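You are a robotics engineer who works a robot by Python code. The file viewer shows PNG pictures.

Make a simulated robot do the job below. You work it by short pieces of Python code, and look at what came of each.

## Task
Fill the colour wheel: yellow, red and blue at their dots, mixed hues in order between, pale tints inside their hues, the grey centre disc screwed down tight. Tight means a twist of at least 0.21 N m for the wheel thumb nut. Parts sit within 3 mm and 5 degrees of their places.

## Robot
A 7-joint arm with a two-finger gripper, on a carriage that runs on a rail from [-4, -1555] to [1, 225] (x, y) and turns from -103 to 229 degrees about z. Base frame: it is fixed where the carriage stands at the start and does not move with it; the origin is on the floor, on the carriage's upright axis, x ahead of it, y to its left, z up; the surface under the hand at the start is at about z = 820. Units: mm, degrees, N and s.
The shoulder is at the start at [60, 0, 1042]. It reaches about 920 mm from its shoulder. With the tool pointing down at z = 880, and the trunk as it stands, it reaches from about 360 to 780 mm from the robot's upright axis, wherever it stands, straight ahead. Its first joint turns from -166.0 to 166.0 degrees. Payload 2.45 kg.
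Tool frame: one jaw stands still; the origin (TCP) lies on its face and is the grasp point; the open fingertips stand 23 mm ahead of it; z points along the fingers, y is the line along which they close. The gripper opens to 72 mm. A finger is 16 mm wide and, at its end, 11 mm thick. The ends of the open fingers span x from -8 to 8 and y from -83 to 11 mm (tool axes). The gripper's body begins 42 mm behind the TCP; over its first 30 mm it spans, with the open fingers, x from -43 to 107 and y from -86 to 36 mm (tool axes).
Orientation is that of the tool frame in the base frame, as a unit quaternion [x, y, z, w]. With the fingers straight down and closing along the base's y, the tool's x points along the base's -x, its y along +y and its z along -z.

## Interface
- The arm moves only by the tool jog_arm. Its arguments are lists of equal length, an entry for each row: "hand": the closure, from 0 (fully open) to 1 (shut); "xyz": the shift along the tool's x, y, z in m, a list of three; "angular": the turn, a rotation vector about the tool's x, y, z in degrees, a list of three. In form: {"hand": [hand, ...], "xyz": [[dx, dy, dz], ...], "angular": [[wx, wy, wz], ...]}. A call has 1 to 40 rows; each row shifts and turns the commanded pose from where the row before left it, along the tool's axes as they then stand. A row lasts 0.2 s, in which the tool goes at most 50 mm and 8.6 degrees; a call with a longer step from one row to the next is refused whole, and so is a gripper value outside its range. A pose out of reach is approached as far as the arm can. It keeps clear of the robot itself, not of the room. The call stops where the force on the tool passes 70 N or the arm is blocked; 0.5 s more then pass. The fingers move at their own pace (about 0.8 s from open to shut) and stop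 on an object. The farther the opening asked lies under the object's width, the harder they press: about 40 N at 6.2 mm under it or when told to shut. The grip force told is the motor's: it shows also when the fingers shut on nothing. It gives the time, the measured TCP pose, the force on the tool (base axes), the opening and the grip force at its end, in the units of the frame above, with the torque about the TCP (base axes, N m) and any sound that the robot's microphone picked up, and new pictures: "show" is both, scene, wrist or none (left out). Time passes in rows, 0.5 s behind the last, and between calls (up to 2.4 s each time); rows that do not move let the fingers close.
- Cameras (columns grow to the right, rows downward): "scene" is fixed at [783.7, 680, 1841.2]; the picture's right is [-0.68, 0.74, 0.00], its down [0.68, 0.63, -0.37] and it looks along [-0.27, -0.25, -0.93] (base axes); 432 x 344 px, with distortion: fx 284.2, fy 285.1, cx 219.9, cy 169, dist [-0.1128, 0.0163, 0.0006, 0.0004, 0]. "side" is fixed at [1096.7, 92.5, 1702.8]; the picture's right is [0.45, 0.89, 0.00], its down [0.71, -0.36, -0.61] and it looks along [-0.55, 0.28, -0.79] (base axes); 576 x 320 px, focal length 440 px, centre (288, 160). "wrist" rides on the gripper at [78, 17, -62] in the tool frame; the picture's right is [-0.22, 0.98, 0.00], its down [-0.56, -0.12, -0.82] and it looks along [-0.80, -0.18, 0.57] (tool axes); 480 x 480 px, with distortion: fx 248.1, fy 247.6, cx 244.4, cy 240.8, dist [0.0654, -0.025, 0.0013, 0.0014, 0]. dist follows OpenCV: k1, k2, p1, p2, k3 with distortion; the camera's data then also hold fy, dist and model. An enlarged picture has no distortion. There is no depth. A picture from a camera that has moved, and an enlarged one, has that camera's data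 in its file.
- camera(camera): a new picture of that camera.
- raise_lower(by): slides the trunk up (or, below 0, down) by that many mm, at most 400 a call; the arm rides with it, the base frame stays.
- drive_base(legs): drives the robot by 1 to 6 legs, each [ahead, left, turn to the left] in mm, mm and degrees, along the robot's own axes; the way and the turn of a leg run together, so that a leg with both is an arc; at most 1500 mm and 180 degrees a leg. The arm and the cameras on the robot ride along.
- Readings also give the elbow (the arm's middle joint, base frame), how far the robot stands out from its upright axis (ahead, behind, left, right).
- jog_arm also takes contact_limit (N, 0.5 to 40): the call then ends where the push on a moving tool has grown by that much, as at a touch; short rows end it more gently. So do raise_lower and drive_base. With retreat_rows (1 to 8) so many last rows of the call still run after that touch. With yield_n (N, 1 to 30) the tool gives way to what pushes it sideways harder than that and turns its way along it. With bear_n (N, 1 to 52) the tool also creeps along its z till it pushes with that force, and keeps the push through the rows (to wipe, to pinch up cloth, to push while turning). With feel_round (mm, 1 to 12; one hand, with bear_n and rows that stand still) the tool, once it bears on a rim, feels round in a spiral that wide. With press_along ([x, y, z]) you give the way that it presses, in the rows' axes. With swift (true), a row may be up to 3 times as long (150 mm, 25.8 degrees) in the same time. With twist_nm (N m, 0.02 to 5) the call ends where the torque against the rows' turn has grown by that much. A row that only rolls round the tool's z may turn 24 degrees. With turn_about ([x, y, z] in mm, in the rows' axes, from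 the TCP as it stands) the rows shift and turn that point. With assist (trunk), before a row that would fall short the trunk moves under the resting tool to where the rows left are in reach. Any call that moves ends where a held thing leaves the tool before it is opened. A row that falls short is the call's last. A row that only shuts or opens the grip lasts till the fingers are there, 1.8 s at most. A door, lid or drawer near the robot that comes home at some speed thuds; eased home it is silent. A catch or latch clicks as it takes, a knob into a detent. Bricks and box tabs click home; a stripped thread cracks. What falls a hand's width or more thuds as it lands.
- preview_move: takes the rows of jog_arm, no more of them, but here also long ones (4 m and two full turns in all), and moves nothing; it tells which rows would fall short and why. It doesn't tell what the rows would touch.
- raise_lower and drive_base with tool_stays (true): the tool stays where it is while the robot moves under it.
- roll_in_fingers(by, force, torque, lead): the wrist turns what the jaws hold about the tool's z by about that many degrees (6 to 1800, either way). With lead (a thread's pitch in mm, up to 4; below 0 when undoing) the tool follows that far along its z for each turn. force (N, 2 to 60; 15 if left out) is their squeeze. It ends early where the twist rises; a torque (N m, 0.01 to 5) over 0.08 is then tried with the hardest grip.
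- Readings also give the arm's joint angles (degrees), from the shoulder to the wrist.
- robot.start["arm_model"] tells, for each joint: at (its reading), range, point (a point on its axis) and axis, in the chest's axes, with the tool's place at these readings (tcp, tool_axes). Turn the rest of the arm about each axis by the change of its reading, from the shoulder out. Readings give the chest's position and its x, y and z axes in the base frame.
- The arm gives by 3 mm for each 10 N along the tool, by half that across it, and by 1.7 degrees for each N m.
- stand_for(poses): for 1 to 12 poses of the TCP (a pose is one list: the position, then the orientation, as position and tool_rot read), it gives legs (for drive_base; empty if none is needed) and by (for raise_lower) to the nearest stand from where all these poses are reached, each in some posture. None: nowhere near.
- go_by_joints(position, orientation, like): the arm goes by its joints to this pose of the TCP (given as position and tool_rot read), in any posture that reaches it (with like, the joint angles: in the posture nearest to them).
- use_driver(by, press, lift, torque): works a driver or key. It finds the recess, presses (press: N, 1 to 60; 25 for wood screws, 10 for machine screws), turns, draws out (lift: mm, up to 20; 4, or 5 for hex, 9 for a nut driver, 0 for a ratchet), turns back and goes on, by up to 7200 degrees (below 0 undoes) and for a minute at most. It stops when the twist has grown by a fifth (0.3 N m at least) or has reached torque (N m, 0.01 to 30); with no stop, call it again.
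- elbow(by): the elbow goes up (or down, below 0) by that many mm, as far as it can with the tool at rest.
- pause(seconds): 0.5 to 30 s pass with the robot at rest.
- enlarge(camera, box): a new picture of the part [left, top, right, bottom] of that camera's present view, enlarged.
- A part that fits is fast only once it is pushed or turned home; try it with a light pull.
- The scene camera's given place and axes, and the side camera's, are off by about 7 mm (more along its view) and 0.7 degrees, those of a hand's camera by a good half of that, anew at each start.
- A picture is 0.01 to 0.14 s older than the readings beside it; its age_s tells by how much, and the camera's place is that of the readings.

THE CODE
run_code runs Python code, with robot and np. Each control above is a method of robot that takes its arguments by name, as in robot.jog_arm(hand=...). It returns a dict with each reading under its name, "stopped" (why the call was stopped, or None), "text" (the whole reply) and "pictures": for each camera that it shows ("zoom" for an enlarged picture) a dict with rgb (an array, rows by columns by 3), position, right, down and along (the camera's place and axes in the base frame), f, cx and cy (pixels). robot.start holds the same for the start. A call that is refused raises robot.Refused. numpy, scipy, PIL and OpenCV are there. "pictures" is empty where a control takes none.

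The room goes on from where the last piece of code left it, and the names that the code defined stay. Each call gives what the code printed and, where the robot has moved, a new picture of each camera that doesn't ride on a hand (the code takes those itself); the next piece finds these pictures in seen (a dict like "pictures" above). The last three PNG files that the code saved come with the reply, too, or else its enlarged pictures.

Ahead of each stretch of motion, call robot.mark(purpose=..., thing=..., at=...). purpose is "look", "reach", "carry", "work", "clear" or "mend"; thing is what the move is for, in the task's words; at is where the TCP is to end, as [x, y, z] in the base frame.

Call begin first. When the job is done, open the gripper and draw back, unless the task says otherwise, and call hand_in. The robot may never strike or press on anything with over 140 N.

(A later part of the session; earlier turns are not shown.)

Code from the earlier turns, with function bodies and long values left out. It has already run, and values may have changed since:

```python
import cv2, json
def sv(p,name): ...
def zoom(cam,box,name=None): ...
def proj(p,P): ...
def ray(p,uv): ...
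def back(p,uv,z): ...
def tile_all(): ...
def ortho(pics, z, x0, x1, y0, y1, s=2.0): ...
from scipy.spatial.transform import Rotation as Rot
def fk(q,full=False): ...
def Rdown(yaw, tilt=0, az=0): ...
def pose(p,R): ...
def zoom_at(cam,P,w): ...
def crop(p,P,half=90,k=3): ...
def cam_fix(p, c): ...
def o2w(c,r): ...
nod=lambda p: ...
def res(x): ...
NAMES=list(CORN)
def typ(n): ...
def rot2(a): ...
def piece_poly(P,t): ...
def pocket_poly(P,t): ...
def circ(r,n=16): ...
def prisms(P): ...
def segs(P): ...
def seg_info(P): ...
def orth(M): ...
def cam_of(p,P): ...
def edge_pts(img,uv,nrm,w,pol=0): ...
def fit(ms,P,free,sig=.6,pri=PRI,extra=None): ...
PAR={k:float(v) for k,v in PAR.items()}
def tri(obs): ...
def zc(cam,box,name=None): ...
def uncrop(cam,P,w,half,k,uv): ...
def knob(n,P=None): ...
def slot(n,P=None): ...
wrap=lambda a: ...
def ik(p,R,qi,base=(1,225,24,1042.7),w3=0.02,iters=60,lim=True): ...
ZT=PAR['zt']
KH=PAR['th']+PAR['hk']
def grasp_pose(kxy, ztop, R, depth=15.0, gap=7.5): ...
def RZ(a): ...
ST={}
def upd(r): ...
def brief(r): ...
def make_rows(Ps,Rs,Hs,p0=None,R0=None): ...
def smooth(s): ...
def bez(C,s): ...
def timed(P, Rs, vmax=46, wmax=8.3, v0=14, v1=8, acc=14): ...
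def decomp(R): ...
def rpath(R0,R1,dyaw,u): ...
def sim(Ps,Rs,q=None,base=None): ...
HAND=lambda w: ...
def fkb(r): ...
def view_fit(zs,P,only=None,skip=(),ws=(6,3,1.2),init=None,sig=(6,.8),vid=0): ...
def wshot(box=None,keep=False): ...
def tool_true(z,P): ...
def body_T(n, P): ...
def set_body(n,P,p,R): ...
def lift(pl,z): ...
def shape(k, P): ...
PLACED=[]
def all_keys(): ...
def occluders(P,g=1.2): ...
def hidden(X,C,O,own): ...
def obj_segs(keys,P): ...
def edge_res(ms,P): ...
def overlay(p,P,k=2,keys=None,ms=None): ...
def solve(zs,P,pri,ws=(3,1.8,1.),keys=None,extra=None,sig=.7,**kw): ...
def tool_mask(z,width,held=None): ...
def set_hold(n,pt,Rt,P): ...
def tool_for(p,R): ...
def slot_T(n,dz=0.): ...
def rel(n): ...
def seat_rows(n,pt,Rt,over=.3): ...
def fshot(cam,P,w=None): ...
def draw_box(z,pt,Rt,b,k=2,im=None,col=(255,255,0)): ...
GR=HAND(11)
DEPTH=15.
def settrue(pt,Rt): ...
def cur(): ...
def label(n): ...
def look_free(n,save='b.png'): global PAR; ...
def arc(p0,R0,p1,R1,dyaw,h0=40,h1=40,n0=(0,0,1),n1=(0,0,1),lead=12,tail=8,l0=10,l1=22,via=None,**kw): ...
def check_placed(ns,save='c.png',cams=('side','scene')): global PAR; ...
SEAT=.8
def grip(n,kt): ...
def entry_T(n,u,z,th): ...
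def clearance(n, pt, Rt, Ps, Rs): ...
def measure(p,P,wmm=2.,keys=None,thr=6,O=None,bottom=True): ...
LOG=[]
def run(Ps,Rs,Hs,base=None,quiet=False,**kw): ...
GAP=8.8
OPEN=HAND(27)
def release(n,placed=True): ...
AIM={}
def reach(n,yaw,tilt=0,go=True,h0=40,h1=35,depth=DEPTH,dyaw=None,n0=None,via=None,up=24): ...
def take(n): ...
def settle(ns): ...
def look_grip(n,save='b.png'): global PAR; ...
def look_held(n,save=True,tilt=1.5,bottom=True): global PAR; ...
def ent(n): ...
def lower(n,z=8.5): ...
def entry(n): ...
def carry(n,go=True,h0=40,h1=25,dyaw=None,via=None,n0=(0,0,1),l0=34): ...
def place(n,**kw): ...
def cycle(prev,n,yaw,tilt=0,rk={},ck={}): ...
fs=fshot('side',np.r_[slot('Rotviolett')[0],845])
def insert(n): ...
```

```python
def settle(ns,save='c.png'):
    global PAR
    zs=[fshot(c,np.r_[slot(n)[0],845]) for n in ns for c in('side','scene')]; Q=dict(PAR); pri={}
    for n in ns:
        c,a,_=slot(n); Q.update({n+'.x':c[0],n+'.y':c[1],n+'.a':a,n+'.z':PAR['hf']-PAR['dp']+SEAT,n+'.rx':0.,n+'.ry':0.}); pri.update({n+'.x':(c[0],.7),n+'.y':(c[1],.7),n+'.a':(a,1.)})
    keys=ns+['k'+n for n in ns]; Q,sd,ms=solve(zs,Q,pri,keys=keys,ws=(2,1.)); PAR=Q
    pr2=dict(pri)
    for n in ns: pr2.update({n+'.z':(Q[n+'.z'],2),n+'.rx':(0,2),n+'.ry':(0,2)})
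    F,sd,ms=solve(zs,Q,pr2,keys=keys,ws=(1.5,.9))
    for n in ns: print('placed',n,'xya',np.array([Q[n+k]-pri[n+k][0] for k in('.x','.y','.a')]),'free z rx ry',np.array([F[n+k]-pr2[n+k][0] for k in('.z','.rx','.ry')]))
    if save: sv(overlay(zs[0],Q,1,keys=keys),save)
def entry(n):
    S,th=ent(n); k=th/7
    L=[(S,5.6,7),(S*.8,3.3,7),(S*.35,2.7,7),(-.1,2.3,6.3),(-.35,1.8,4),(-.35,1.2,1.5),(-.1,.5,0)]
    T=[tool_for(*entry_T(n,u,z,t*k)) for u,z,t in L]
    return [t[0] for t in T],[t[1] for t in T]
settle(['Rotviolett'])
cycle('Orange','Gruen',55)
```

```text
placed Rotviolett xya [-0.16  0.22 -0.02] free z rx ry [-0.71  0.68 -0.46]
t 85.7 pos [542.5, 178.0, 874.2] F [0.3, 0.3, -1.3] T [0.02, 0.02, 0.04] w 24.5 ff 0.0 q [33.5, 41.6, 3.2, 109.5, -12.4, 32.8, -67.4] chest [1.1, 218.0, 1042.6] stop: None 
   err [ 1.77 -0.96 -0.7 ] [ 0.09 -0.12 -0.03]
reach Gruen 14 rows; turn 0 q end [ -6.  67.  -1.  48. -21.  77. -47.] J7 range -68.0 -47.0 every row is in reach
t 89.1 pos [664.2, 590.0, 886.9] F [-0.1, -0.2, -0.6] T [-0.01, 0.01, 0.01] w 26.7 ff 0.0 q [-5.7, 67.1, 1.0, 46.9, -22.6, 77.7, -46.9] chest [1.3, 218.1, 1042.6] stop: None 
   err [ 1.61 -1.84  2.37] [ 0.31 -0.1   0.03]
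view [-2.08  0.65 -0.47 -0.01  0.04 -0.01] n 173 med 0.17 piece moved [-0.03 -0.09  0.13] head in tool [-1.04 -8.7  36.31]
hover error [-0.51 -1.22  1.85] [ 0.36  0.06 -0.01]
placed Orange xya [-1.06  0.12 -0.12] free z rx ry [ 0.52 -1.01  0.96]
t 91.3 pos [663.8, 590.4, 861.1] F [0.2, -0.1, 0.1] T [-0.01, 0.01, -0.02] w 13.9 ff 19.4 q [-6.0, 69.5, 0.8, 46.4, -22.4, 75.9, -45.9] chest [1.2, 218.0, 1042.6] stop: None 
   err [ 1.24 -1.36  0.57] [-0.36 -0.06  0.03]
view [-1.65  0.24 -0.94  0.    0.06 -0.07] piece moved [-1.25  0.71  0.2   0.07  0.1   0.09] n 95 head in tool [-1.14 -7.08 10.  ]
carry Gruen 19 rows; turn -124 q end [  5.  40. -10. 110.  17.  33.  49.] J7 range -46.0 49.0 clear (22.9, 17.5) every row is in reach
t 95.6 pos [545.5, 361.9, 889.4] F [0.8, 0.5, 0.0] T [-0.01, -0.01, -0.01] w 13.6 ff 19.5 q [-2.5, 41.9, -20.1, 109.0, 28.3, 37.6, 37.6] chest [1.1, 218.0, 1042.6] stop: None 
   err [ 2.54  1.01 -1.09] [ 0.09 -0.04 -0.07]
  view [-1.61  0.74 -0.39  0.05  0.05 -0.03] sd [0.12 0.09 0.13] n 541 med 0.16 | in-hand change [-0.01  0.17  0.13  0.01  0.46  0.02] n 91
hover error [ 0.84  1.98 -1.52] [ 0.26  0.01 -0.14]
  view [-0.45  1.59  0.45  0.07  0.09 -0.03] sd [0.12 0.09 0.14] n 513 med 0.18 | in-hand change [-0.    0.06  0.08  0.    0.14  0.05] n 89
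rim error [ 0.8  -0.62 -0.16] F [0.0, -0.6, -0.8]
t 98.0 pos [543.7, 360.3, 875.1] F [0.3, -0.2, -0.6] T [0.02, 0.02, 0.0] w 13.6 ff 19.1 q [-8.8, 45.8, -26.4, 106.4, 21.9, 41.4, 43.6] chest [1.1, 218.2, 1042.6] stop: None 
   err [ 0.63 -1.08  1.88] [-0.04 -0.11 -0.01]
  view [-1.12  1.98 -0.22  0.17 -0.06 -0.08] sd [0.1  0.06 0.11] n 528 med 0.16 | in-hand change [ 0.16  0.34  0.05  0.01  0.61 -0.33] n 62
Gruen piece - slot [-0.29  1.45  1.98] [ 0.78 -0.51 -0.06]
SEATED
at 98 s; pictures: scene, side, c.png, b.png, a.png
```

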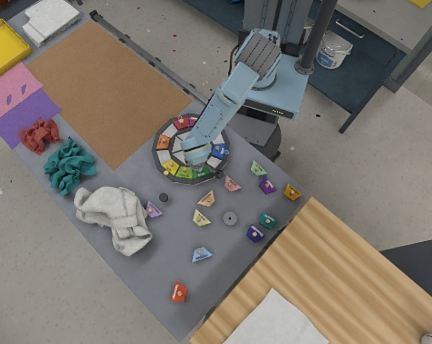

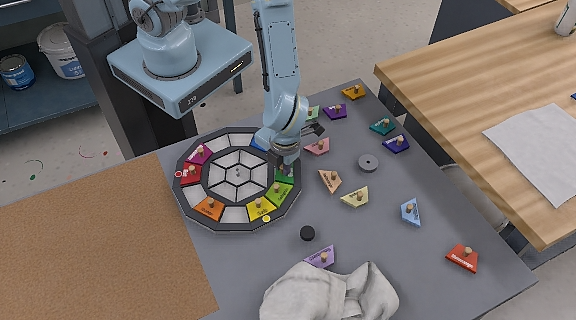

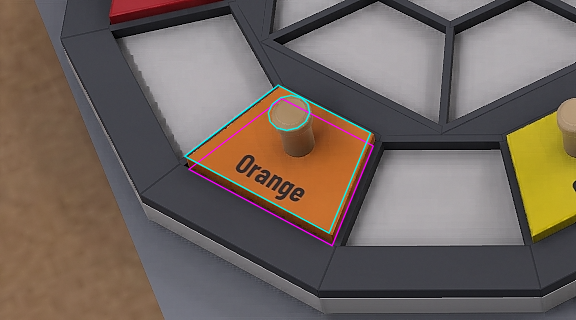

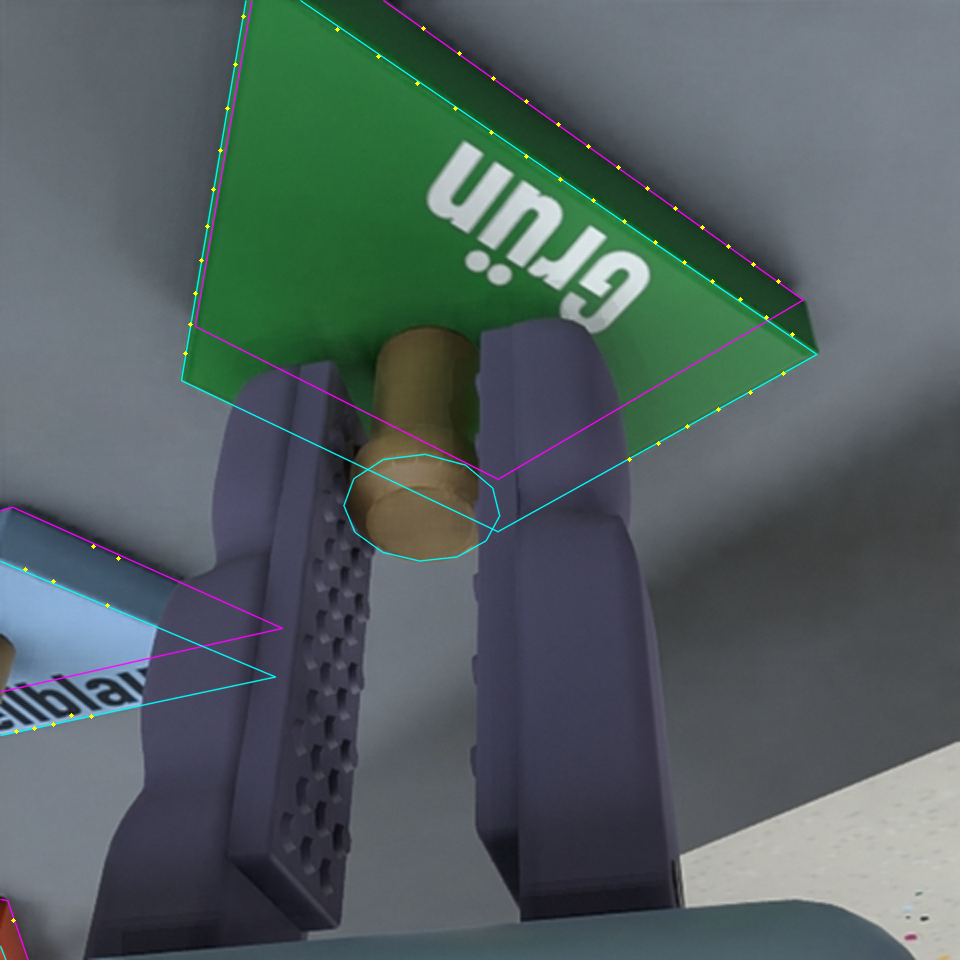

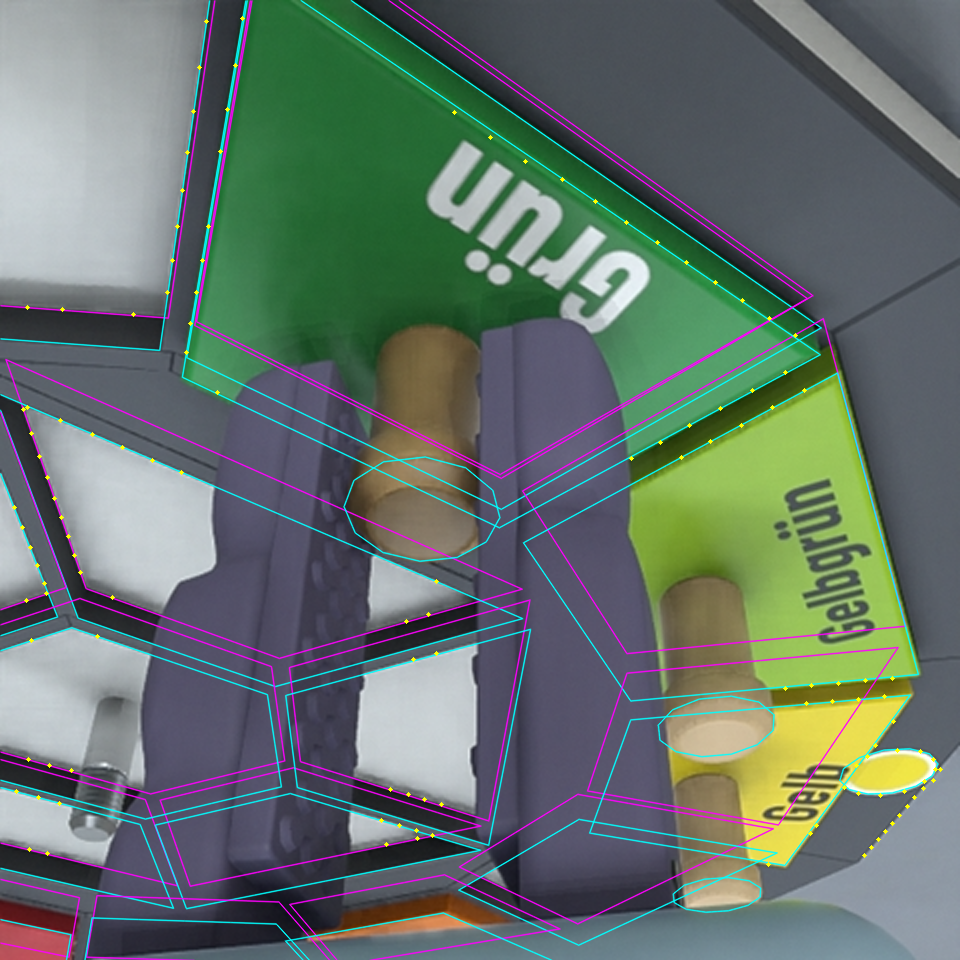

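```python
cycle('Gruen','Gelborange',-55)
```

```text
t 98.9 pos [545.0, 361.9, 876.6] F [-0.5, -0.8, 0.7] T [-0.03, 0.0, -0.01] w 24.9 ff 0.0 q [-8.8, 45.8, -26.5, 106.2, 21.7, 41.8, 43.7] chest [1.2, 218.1, 1042.6] stop: None 
   err [ 0.6  -1.29  0.44] [-0.09  0.25 -0.01]
reach Gelborange 12 rows; turn 14 q end [-37.  45. -11.  98.   1.  43.  87.] J7 range 46.0 87.0 every row is in reach
t 101.9 pos [375.9, 674.1, 885.1] F [-0.3, -1.0, -0.5] T [-0.01, -0.01, -0.03] w 26.8 ff 0.2 q [-47.6, 47.9, -26.7, 98.3, 17.4, 47.7, 71.5] chest [1.2, 218.1, 1042.6] stop: None 
   err [ 0.2  -3.44  0.57] [-0.16 -0.3   0.23]
view [-0.88  0.26  0.28  0.06 -0.04 -0.09] n 265 med 0.19 piece moved [0.01 0.07 0.17] head in tool [ 2.47 -6.45 35.25]
hover error [-0.74 -3.15  0.79] [-0.17 -0.37  0.27]
placed Gruen xya [-0.55  0.4   0.11] free z rx ry [ 0.46  0.13 -0.2 ]
t 103.7 pos [376.8, 679.3, 860.4] F [0.4, 0.3, -0.1] T [0.02, 0.01, -0.03] w 13.4 ff 15.2 q [-46.6, 50.8, -25.2, 97.1, 19.3, 46.3, 71.5] chest [1.2, 218.0, 1042.6] stop: None 
   err [ 1.1   1.68 -0.13] [-0.25  0.52 -0.18]
view [-0.75 -0.08  0.19  0.03 -0.01 -0.03] piece moved [ 2.43  1.52  0.4   0.01 -0.07  0.02] n 59 head in tool [-1.31 -7.   10.57]
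carry Gelborange 23 rows; turn 152 q end [ 34.  41.  11. 107. -31.  31. -87.] J7 range -87.0 73.0 clear (18.5, 20.25) every row is in reach
t 108.8 pos [578.1, 212.8, 888.0] F [0.5, 0.3, -0.3] T [0.02, 0.04, 0.05] w 13.4 ff 15.4 q [33.4, 41.8, 10.6, 106.5, -30.2, 31.3, -88.0] chest [1.1, 218.0, 1042.6] stop: None 
   err [ 0.12  0.03 -1.65] [0.05 0.03 0.31]
  view [-0.21  1.    0.35 -0.11  0.07 -0.17] sd [0.14 0.09 0.09] n 502 med 0.12 | in-hand change [ 0.03  0.02  0.09 -0.02 -0.08 -0.06] n 80
hover error [ 0.03  0.93 -1.48] [0.01 0.04 0.26]
  view [-0.1   0.24 -0.33 -0.05  0.13 -0.08] sd [0.13 0.08 0.09] n 476 med 0.11 | in-hand change [-0.06 -0.1   0.08 -0.05 -0.31  0.12] n 76
rim error [ 0.9  -0.03 -0.33] F [-1.1, -1.0, -0.5]
t 111.4 pos [578.2, 212.7, 874.5] F [-0.7, -0.7, 1.8] T [-0.01, -0.02, 0.01] w 13.4 ff 15.0 q [36.5, 45.4, 13.7, 102.0, -26.9, 39.6, -96.6] chest [1.1, 218.0, 1043.1] stop: None 
   err [-0.07  0.28  0.74] [ 0.18 -0.05  0.33]
  view [ 0.43 -0.05  0.18 -0.09  0.08 -0.06] sd [0.14 0.09 0.09] n 496 med 0.14 | in-hand change [-0.03 -0.22  0.03 -0.16  0.14  0.04] n 64
Gelborange piece - slot [ 0.16 -0.    1.3 ] [0.17 0.13 0.01]
SEATED
at 111 s; pictures: scene, side, c.png, b.png, a.png
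```

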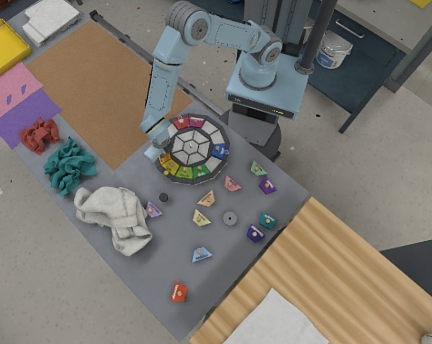

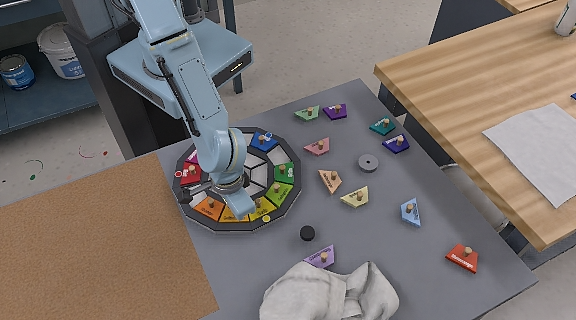

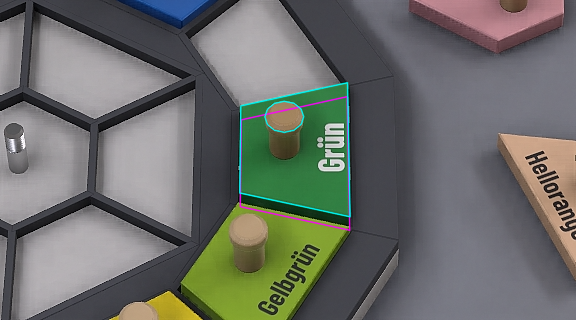

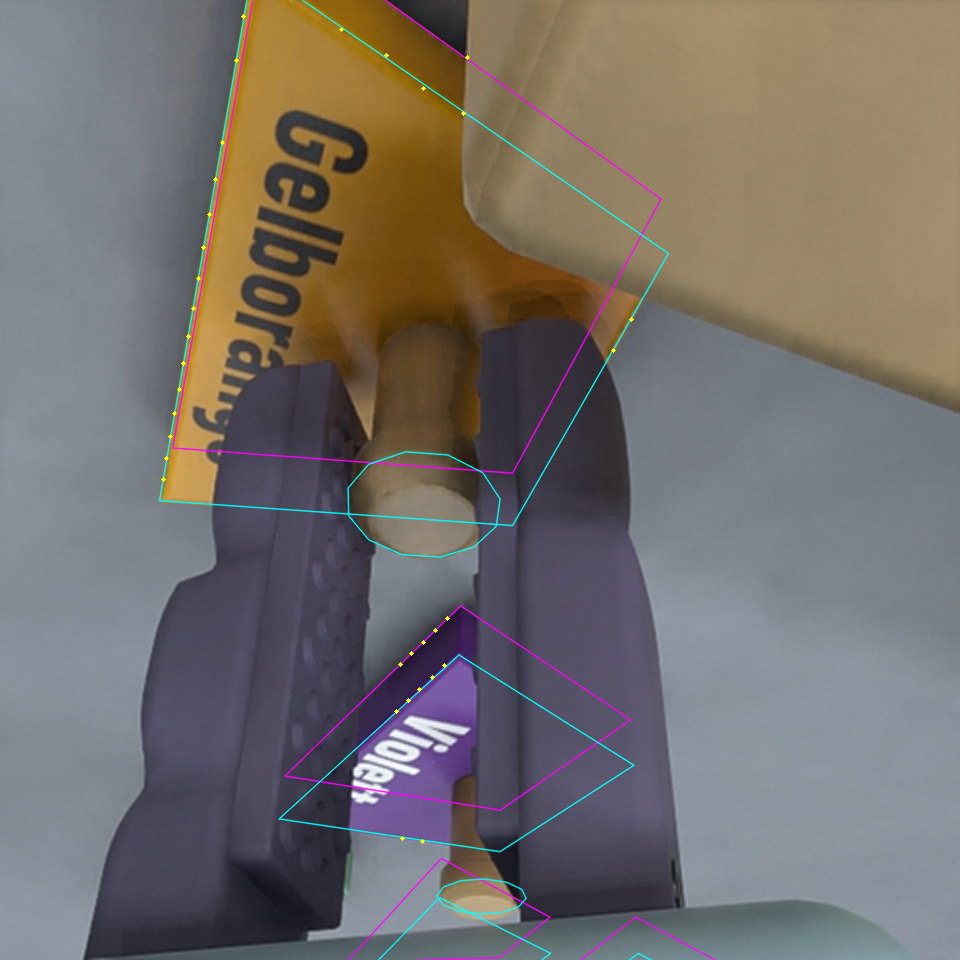

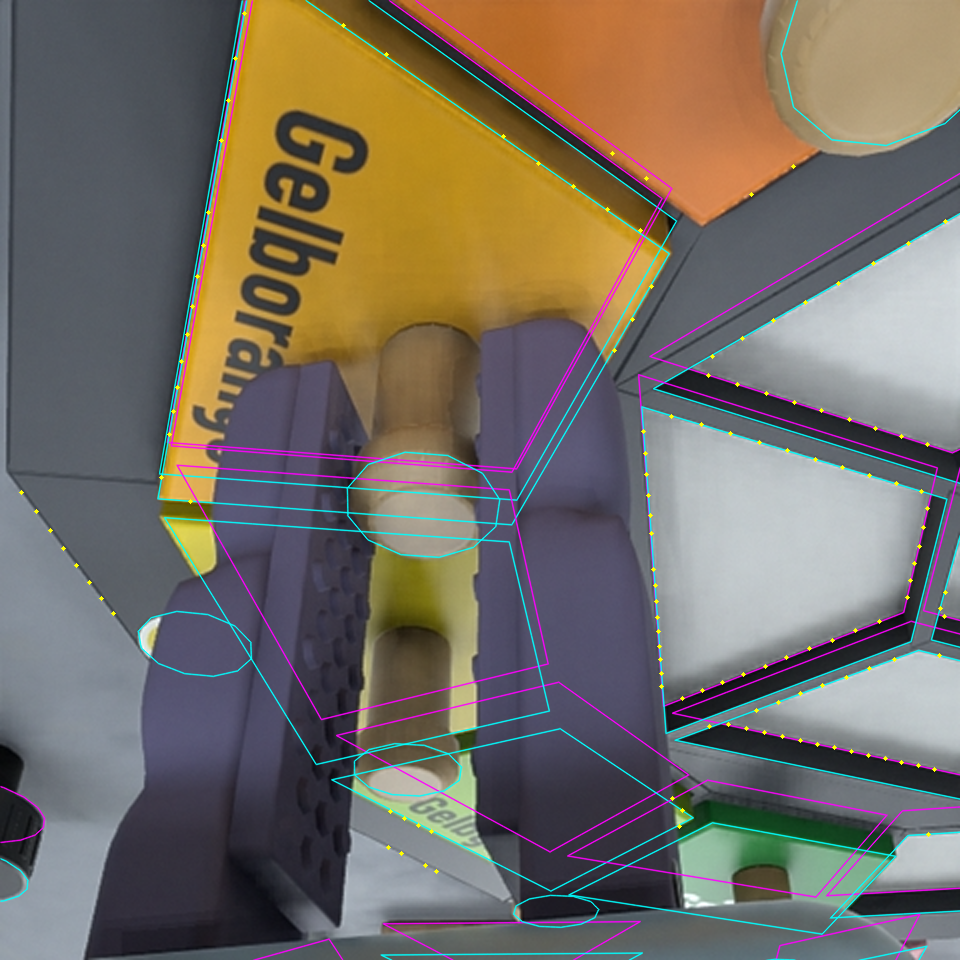

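```python
cycle('Gelborange','Blaugruen',110)
cycle('Blaugruen','Blauviolett',65)
```

```text
t 112.5 pos [576.6, 211.1, 875.0] F [-0.2, -0.5, 1.0] T [-0.01, 0.0, 0.0] w 24.7 ff 0.0 q [36.6, 45.0, 13.7, 102.6, -26.8, 39.2, -96.4] chest [1.1, 218.0, 1043.0] stop: None 
   err [-0.03 -1.2  -1.03] [ 0.06 -0.07  0.  ]
reach Blaugruen 15 rows; turn 13 q end [-17.  54.   5.  78. -20.  57. -78.] J7 range -99.0 -78.0 every row is in reach
t 116.1 pos [507.3, 668.1, 886.8] F [-0.2, 0.1, -0.2] T [-0.05, 0.0, 0.01] w 26.9 ff 0.1 q [-11.0, 54.9, 15.7, 77.0, -32.5, 58.7, -71.2] chest [1.2, 218.1, 1043.0] stop: None 
   err [ 2.42 -2.36  2.27] [ 0.09 -0.07  0.2 ]
view [-1.4   2.23 -0.11  0.04  0.01  0.04] n 77 med 0.26 piece moved [ 0.03 -0.01 -0.04] head in tool [-0.31 -7.87 36.73]
hover error [ 0.95 -0.09  2.21] [ 0.1  -0.11  0.28]
placed Gelborange xya [0.51 0.52 0.14] free z rx ry [ 0.26 -0.23  0.06]
t 118.0 pos [505.8, 667.9, 858.6] F [0.4, 0.1, 0.1] T [0.02, -0.03, -0.02] w 13.8 ff 19.3 q [-11.5, 57.3, 15.2, 77.4, -32.2, 55.4, -69.0] chest [1.2, 218.0, 1043.0] stop: None 
   err [ 0.9  -2.55 -1.93] [ 0.09 -0.07 -0.3 ]
view [-1.33  0.75 -0.6  -0.01  0.02  0.02] piece moved [-2.88 -0.79 -0.28 -0.01  0.06 -0.01] n 73 head in tool [-1.78 -6.86  7.97]
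carry Blaugruen 16 rows; turn -99 q end [  7.  36.  -3. 120.  14.  28. -22.] J7 range -70.0 -22.0 clear (22.9, 14.5) every row is in reach
t 121.6 pos [478.9, 375.5, 888.8] F [0.1, -1.1, 0.5] T [-0.02, 0.02, 0.01] w 13.7 ff 18.5 q [9.9, 36.1, 1.3, 119.4, 8.1, 27.6, -16.6] chest [1.2, 218.1, 1043.0] stop: None 
   err [-0.88  0.74  0.24] [-0.07 -0.02  0.04]
  view [-0.69  0.66  0.45  0.07  0.18 -0.01] sd [0.09 0.11 0.1 ] n 569 med 0.14 | in-hand change [-0.12  0.05  0.09  0.13 -0.02  0.35] n 79
hover error [-1.82  1.5   0.46] [ 0.05  0.08 -0.02]
  view [-1.01  0.89  0.85  0.01  0.07  0.03] sd [0.09 0.11 0.1 ] n 518 med 0.13 | in-hand change [-0.04 -0.02  0.06  0.04 -0.12  0.14] n 78
rim error [ 0.08 -0.57  0.85] F [0.2, 1.1, 0.6]
t 124.3 pos [480.9, 375.7, 871.7] F [-2.6, -0.4, 5.6] T [0.05, -0.01, 0.0] w 13.7 ff 19.6 q [0.2, 38.7, -7.7, 118.7, 4.7, 25.9, -9.7] chest [0.9, 218.0, 1043.1] stop: None 
   err [1.28 0.93 0.48] [-0.24 -0.42 -0.29]
  view [-0.69 -0.32  0.58  0.11  0.1   0.01] sd [0.09 0.1  0.09] n 486 med 0.16 | in-hand change [-0.54 -0.    0.04  0.2  -0.06  0.83] n 57
Blaugruen piece - slot [0.24 0.51 1.49] [-0.25  0.38  0.01]
SEATED
t 125.7 pos [480.6, 377.1, 871.7] F [0.8, -1.3, 0.1] T [0.02, 0.04, 0.02] w 24.9 ff 0.1 q [0.0, 38.8, -7.6, 118.7, 4.8, 25.8, -9.5] chest [1.1, 218.1, 1043.0] stop: None 
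   err [ 0.85 -0.38 -1.93] [-0.03 -0.2   0.01]
reach Blauviolett 11 rows; turn 55 q end [-15.  61.   3.  60. -22.  68. -42.] J7 range -42.0 -9.0 every row is in reach
t 128.6 pos [573.8, 672.1, 884.0] F [-0.1, 0.1, 0.9] T [-0.02, -0.02, -0.03] w 26.9 ff 0.0 q [-14.4, 62.0, 3.3, 59.3, -22.1, 69.1, -42.7] chest [1.2, 218.1, 1043.0] stop: None 
   err [ 1.36 -0.38 -0.53] [ 0.13  0.22 -0.07]
view [-1.34 -1.13 -0.92 -0.03  0.02  0.02] n 58 med 0.04 piece moved [0.01 0.03 0.05] head in tool [-1.36 -8.31 32.96]
hover error [-0.02 -1.53 -1.51] [0.19 0.17 0.07]
placed Blaugruen xya [0.31 0.07 0.2 ] free z rx ry [ 0.21  0.08 -0.05]
t 130.5 pos [573.8, 674.2, 862.3] F [-0.2, -0.6, 1.1] T [0.02, -0.02, 0.02] w 14.2 ff 19.0 q [-15.0, 63.8, 3.1, 59.2, -21.9, 66.9, -41.3] chest [1.2, 218.0, 1043.0] stop: None 
   err [1.35 1.69 1.77] [-0.04 -0.16 -0.  ]
view [-0.18 -0.87 -0.02 -0.03 -0.   -0.02] piece moved [-0.49  1.04  0.71  0.   -0.03 -0.03] n 48 head in tool [ 0.39 -7.07 12.25]
carry Blauviolett 14 rows; turn -28 q end [ 15.  30.   1. 135.   3.  25. -42.] J7 range -43.0 -35.0 clear (16.6, 11.25) every row is in reach
t 133.8 pos [388.2, 317.5, 892.1] F [-0.7, -0.4, 1.3] T [0.0, 0.01, -0.01] w 13.5 ff 18.9 q [15.9, 30.1, 3.3, 134.8, 1.1, 24.1, -38.9] chest [1.0, 218.0, 1043.0] stop: None 
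   err [-2.47  2.51 -0.63] [ 0.06 -0.08 -0.05]
  view [-0.43 -0.54  0.3  -0.02  0.02 -0.04] sd [0.08 0.15 0.11] n 563 med 0.12 | in-hand change [-0.09  0.07  0.06  0.12  0.1   0.15] n 55
hover error [-2.9   1.95 -0.37] [ 0.09  0.   -0.03]
  view [-0.93 -0.38 -0.39 -0.12  0.09  0.08] sd [0.08 0.13 0.11] n 516 med 0.13 | in-hand change [-0.   -0.06  0.04 -0.05 -0.1  -0.05] n 54
rim error [ 1.28 -0.93 -0.7 ] F [-0.2, -0.4, -0.8]
t 136.2 pos [392.6, 315.1, 877.3] F [-2.9, -3.9, 3.9] T [-0.04, 0.04, -0.01] w 14.1 ff 19.2 q [8.2, 31.6, -3.3, 137.6, 1.9, 12.5, -31.8] chest [0.9, 218.2, 1043.1] stop: None 
   err [ 2.47 -0.16  1.74] [-0.61 -0.16 -0.03]
  view [-1.64  0.65 -0.66 -0.01  0.15 -0.03] sd [0.06 0.12 0.09] n 569 med 0.17 | in-hand change [-0.21 -0.05 -0.    0.04 -0.06  0.35] n 14
Blauviolett piece - slot [ 0.62 -0.08  1.44] [-0.65  0.26 -0.07]
SEATED
at 136 s; pictures: scene, side, c.png, b.png, a.png
```

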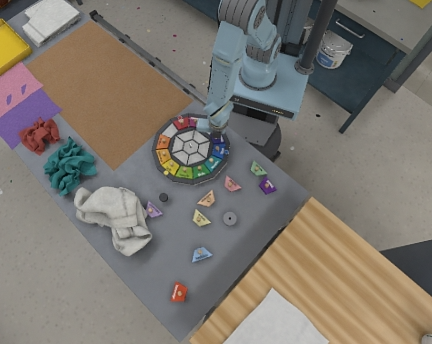

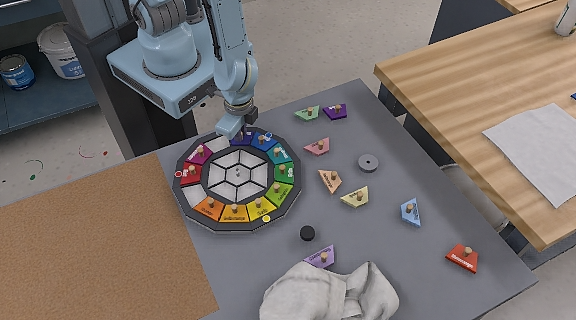

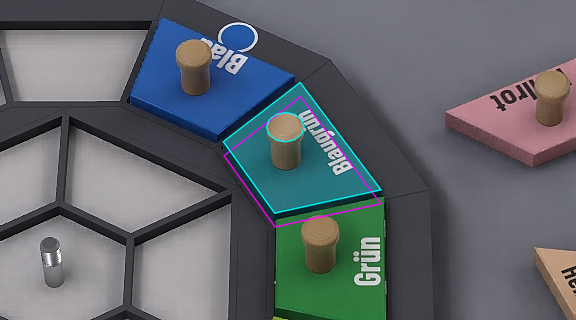

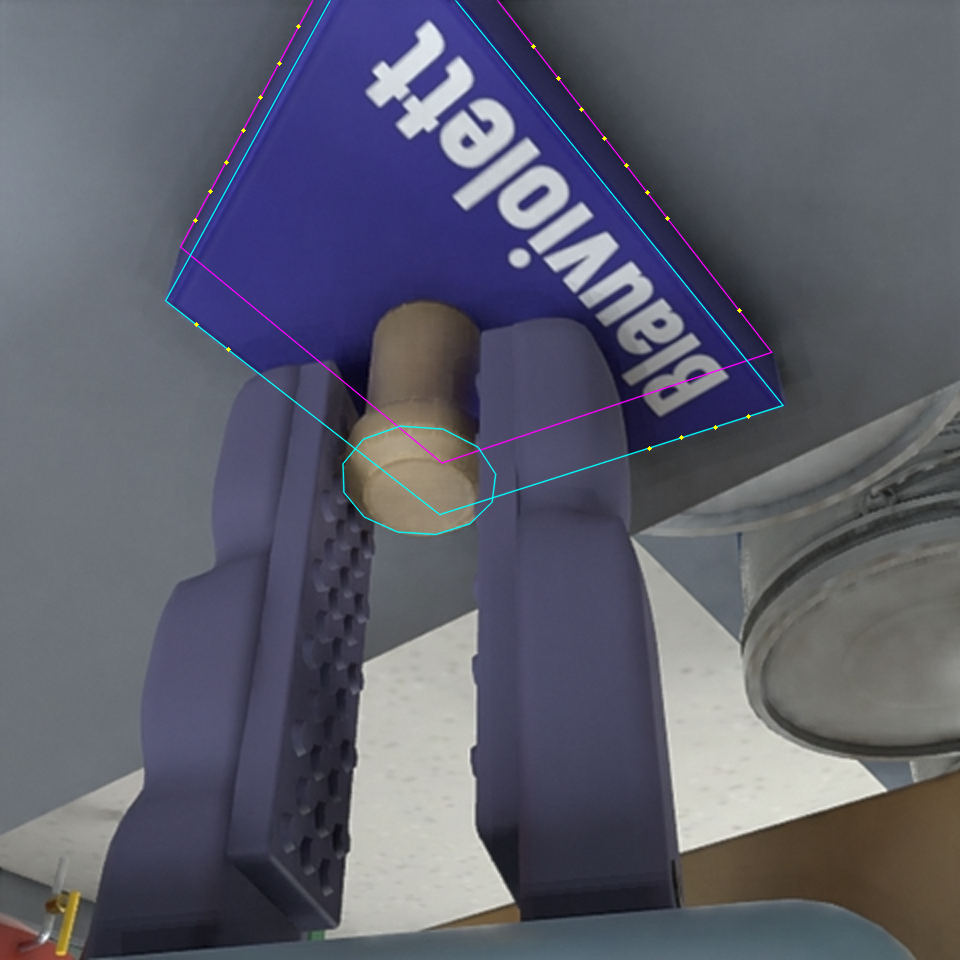

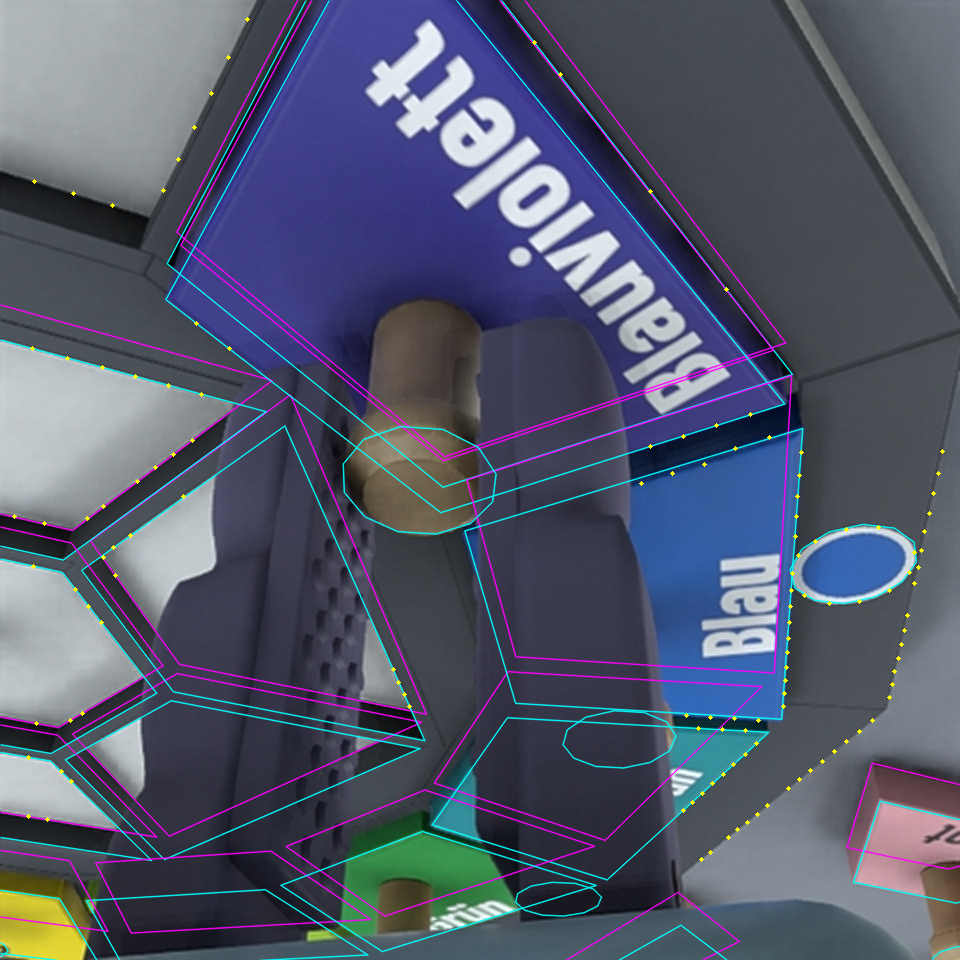

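```python
release('Blauviolett'); reach('Violett',-40); settle(['Blauviolett'])
r=ST['r']; sh=np.array(r['chest position'])+np.array(r['chest axes'][0])*60; print('shoulder',sh)
# probe the stretch: level tool pose straight out at the shoulder's height
for tl in(70,):
    R=Rdown(24,tl,24)
    for D in(726,730,732,734,737):
        w=sh+D*np.array([np.cos(np.radians(24)),np.sin(np.radians(24)),0]); p=w+R[:,2]*181.6
        print(D,robot.preview_move(**make_rows([p],[R],[OPEN]))['text'][:170])
```

```text
t 137.6 pos [389.7, 316.4, 876.9] F [0.3, -0.5, 0.3] T [0.05, -0.06, 0.01] w 24.8 ff 0.1 q [8.0, 31.4, -3.2, 138.0, 2.1, 12.2, -31.7] chest [1.1, 218.0, 1043.0] stop: None 
   err [ 0.08 -0.91 -1.03] [-0.03 -0.08  0.08]
reach Violett 13 rows; turn -76 q end [-32.  43. -16. 107.  10.  39.  57.] J7 range -32.0 57.0 every row is in reach
t 141.1 pos [416.8, 592.6, 887.0] F [0.3, -0.3, 0.9] T [-0.01, 0.02, -0.04] w 26.9 ff 0.0 q [-38.6, 44.4, -25.8, 106.3, 20.3, 41.9, 46.2] chest [1.1, 218.0, 1043.0] stop: None 
   err [-0.59  0.16  2.47] [ 0.43 -0.16  0.01]
view [-0.01 -0.27 -0.02  0.17  0.08 -0.07] n 177 med 0.22 piece moved [0.   0.1  0.04] head in tool [-0.64 -8.6  36.61]
hover error [-0.77  0.02  2.2 ] [ 0.54 -0.23  0.07]
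placed Blauviolett xya [ 0.66 -0.17 -0.11] free z rx ry [-1.53 -0.18 -1.02]
shoulder [  56.07  242.07 1043.01]
726 every row is in reach
730 every row is in reach
732 every row is in reach
734 every row is in reach
737 would fall short: row 1 (row 1: the arm is stretched; short by 6.0 mm and 1.0 degrees; no clear posture reaches the last pose from here; with assist the robot looks for a
at 141 s; pictures: scene, side, b.png, c.png
```

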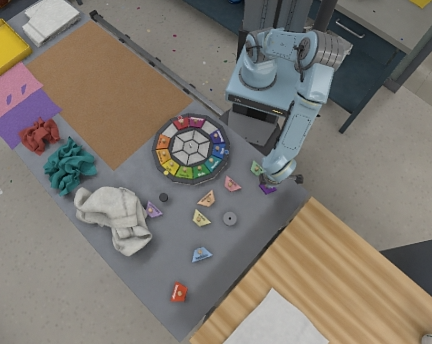

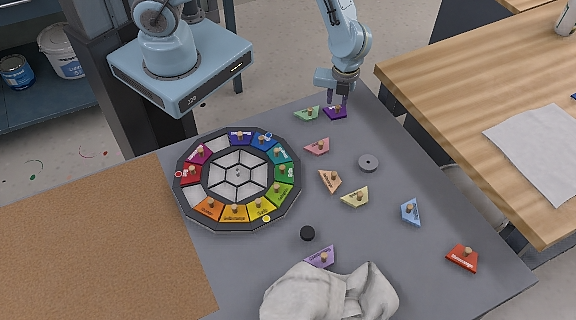

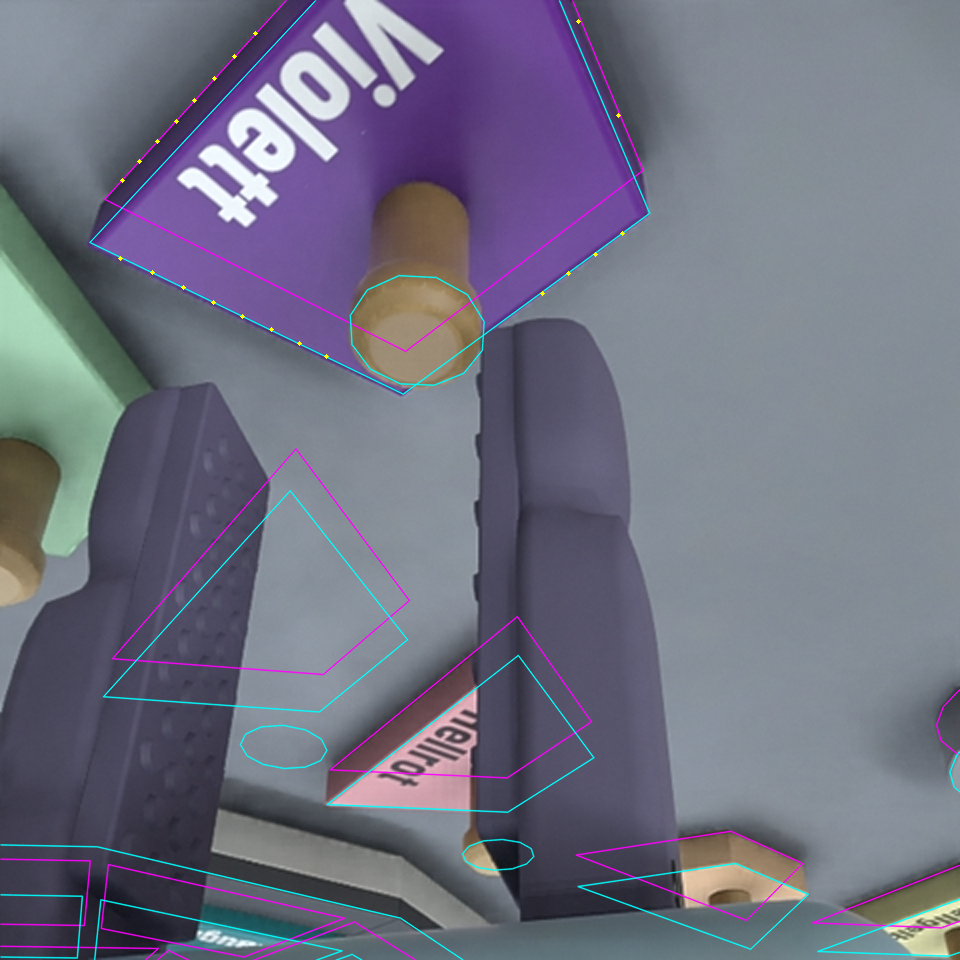

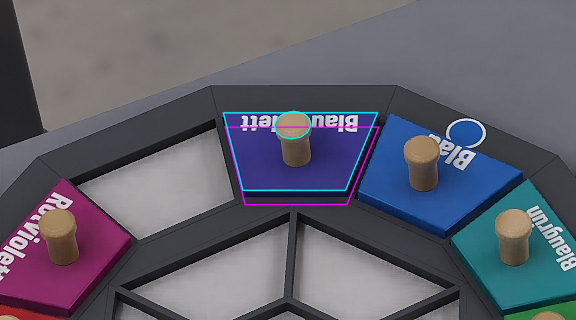

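```python
T2=tile_all()
for c in T2:
    for p in T2[c]: p['cam']=c
a=ortho([cam_of(p,PAR) for p in T2['scene']],830,300,960,90,760,1.5); b=ortho([cam_of(p,PAR) for p in T2['side']],830,300,960,90,760,1.5)
def draw_map(im,P,x0=300,y0=90,s=1.5):
    im=im.copy()
    for n in NAMES+['disc']:
        if n in PLACED: continue
        T,_,_=shape(n,P); cv2.polylines(im,[(np.c_[T[:,1]-y0,T[:,0]-x0]*s*16).astype(np.int32)],True,(0,255,255),1,cv2.LINE_AA,4)
    return im
sv(draw_map(a,PAR),'a.png'); sv(draw_map(b,PAR),'b.png')
for L in LOG:
    if 44<L['t']<49:
        p,R=L['base']; out=[]
        for d,w_ in zip(L['rows']['xyz'],L['rows']['angular']):
            p=p+R@np.array(d)*1000; R=R@Rot.from_rotvec(w_,degrees=True).as_matrix(); out.append(p)
        print(L['t'],L['stopped'],L['F'],np.array(out).round(0).tolist())
```

```text
44.1 None [0.6, -1.6, 1.8] [[427.0, 345.0, 878.0], [427.0, 344.0, 876.0], [428.0, 343.0, 875.0], [429.0, 341.0, 875.0], [428.0, 342.0, 874.0], [428.0, 344.0, 872.0], [427.0, 345.0, 871.0]]
45.0 None [0.6, -0.5, 0.9] [[427.0, 345.0, 872.0], [426.0, 344.0, 874.0]]
48.0 None [0.4, 1.3, 0.3] [[426.0, 344.0, 890.0], [426.0, 362.0, 910.0], [427.0, 401.0, 918.0], [428.0, 445.0, 922.0], [430.0, 489.0, 924.0], [431.0, 534.0, 924.0], [432.0, 579.0, 922.0], [433.0, 620.0, 919.0], [434.0, 653.0, 914.0], [435.0, 677.0, 907.0], [435.0, 689.0, 894.0], [435.0, 689.0, 885.0]]
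at 141 s; pictures: a.png, b.png
```

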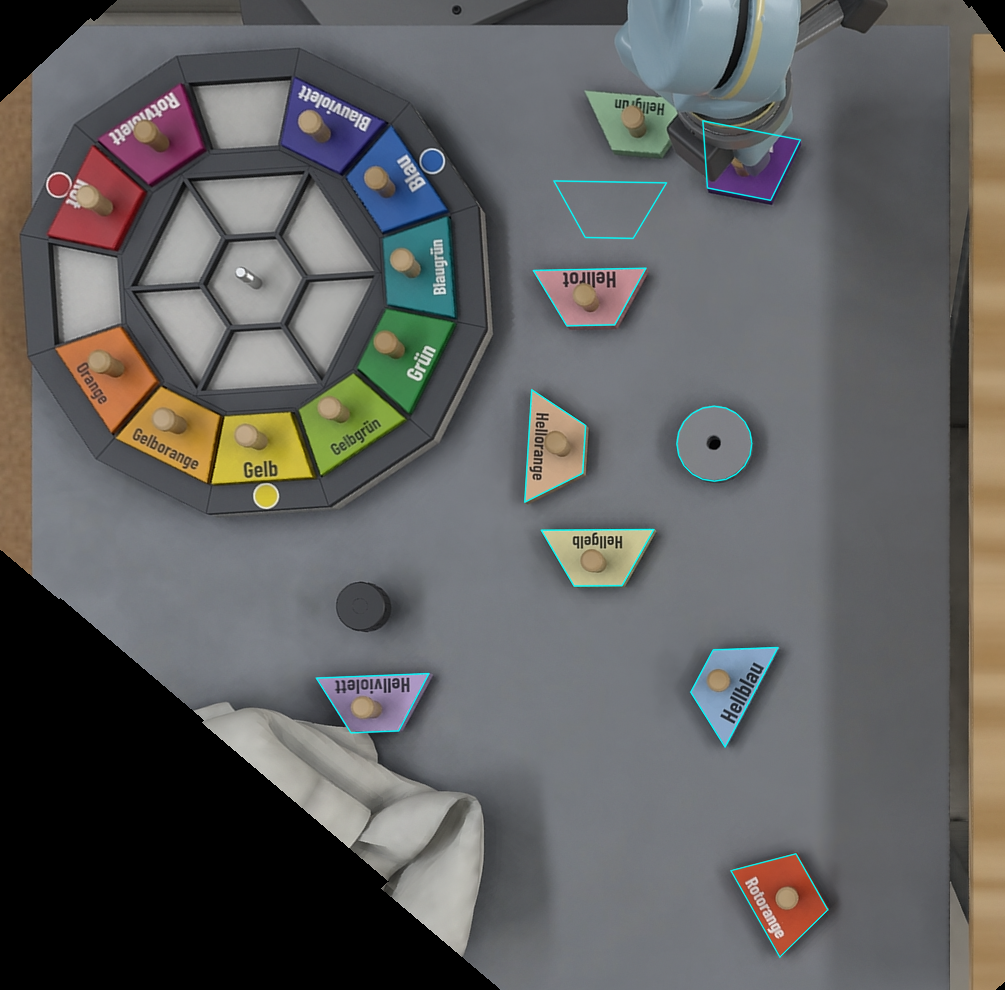

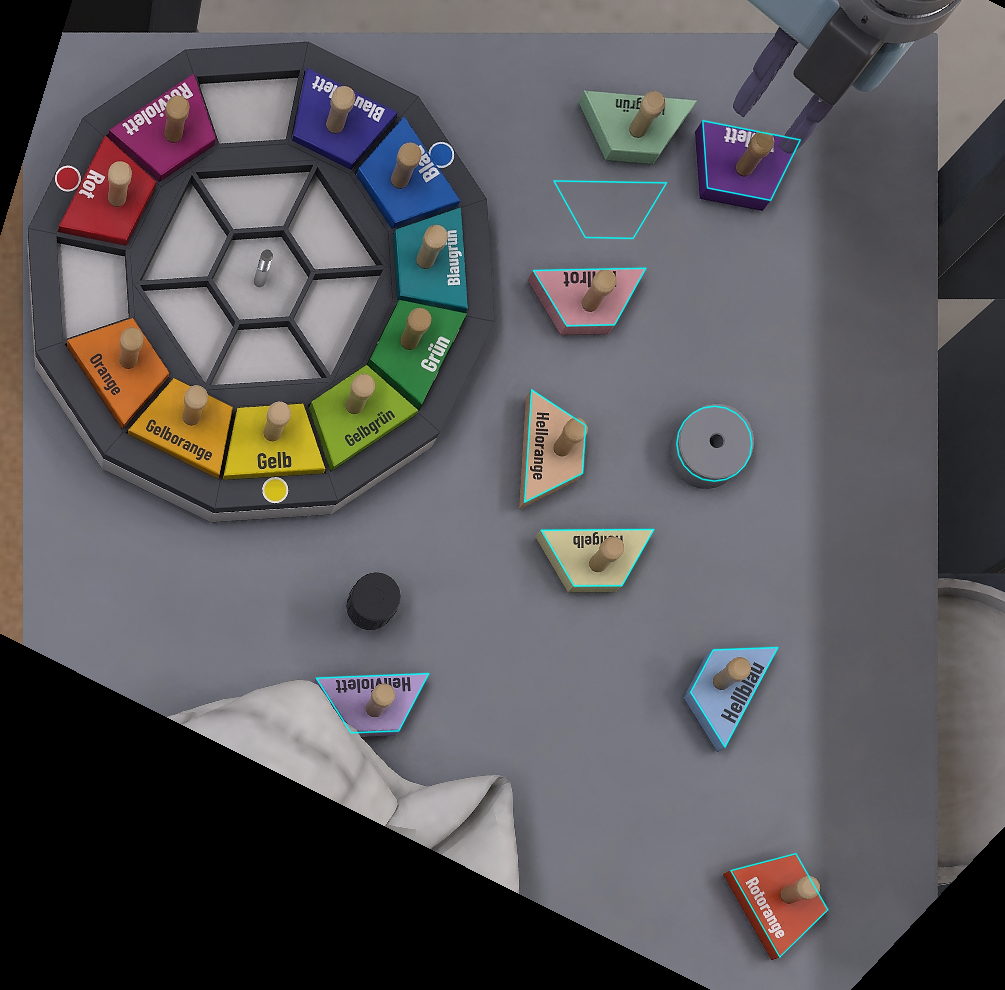

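```python
def survey(ns,wide=False):
    # loose things against the map, from the fixed cameras
    global PAR
    out={}
    for n in ns:
        zs=[fshot(c,[PAR[n+'.x'],PAR[n+'.y'],832]) for c in('side','scene')]
        pri={f'{n}.{k}':(PAR[f'{n}.{k}'],s_*(3 if wide else 1)) for k,s_ in(dict(x=1,y=1,a=1.5) if n in NAMES else dict(x=1,y=1)).items()}
        Q,sd,ms=solve(zs,PAR,pri,keys=[n]+(['k'+n] if n in NAMES else []),ws=(3,2,1.)); e=np.abs(np.concatenate(edge_res(ms,Q)))
        out[n]=(np.array([Q[k]-PAR[k] for k in pri]),int((e<.6).sum()),len(e)); print('survey',n,out[n])
        if wide: PAR=Q
    return out
PAR['Hellgruen.x'],PAR['Hellgruen.y'],PAR['Hellgruen.a']=382.7,515.5,175.
survey(['Hellgruen'],wide=True); survey(['Hellgruen','Rotorange'])
robot.mark(purpose='reach',thing='violet piece',at=grasp_pose(knob('Violett'),ZT+KH,AIM['R'],DEPTH,GAP).tolist())
r=upd(robot.raise_lower(by=-92,tool_stays=True)); brief(r)
look_free('Violett')
```

```text
survey Hellgruen (array([-0.71, -0.27,  0.02]), 69, 72)
survey Hellgruen (array([-0.01,  0.03, -0.01]), 68, 70)
survey Rotorange (array([ 0.01, -0.04, -0.03]), 73, 77)
t 143.1 pos [418.6, 592.6, 888.8] F [-0.3, -0.1, -0.5] T [-0.03, 0.0, 0.01] w 26.9 ff 0.1 q [-42.7, 35.9, -31.8, 103.4, 10.2, 55.2, 47.5] chest [2.0, 218.9, 952.5] stop: None 
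view [-1.78 -0.42 -0.67  0.21  0.04  0.04] n 240 med 0.29 piece moved [-0.03  0.2  -0.02] head in tool [-0.36 -8.62 37.76]
at 143 s; pictures: scene, side, b.png
```

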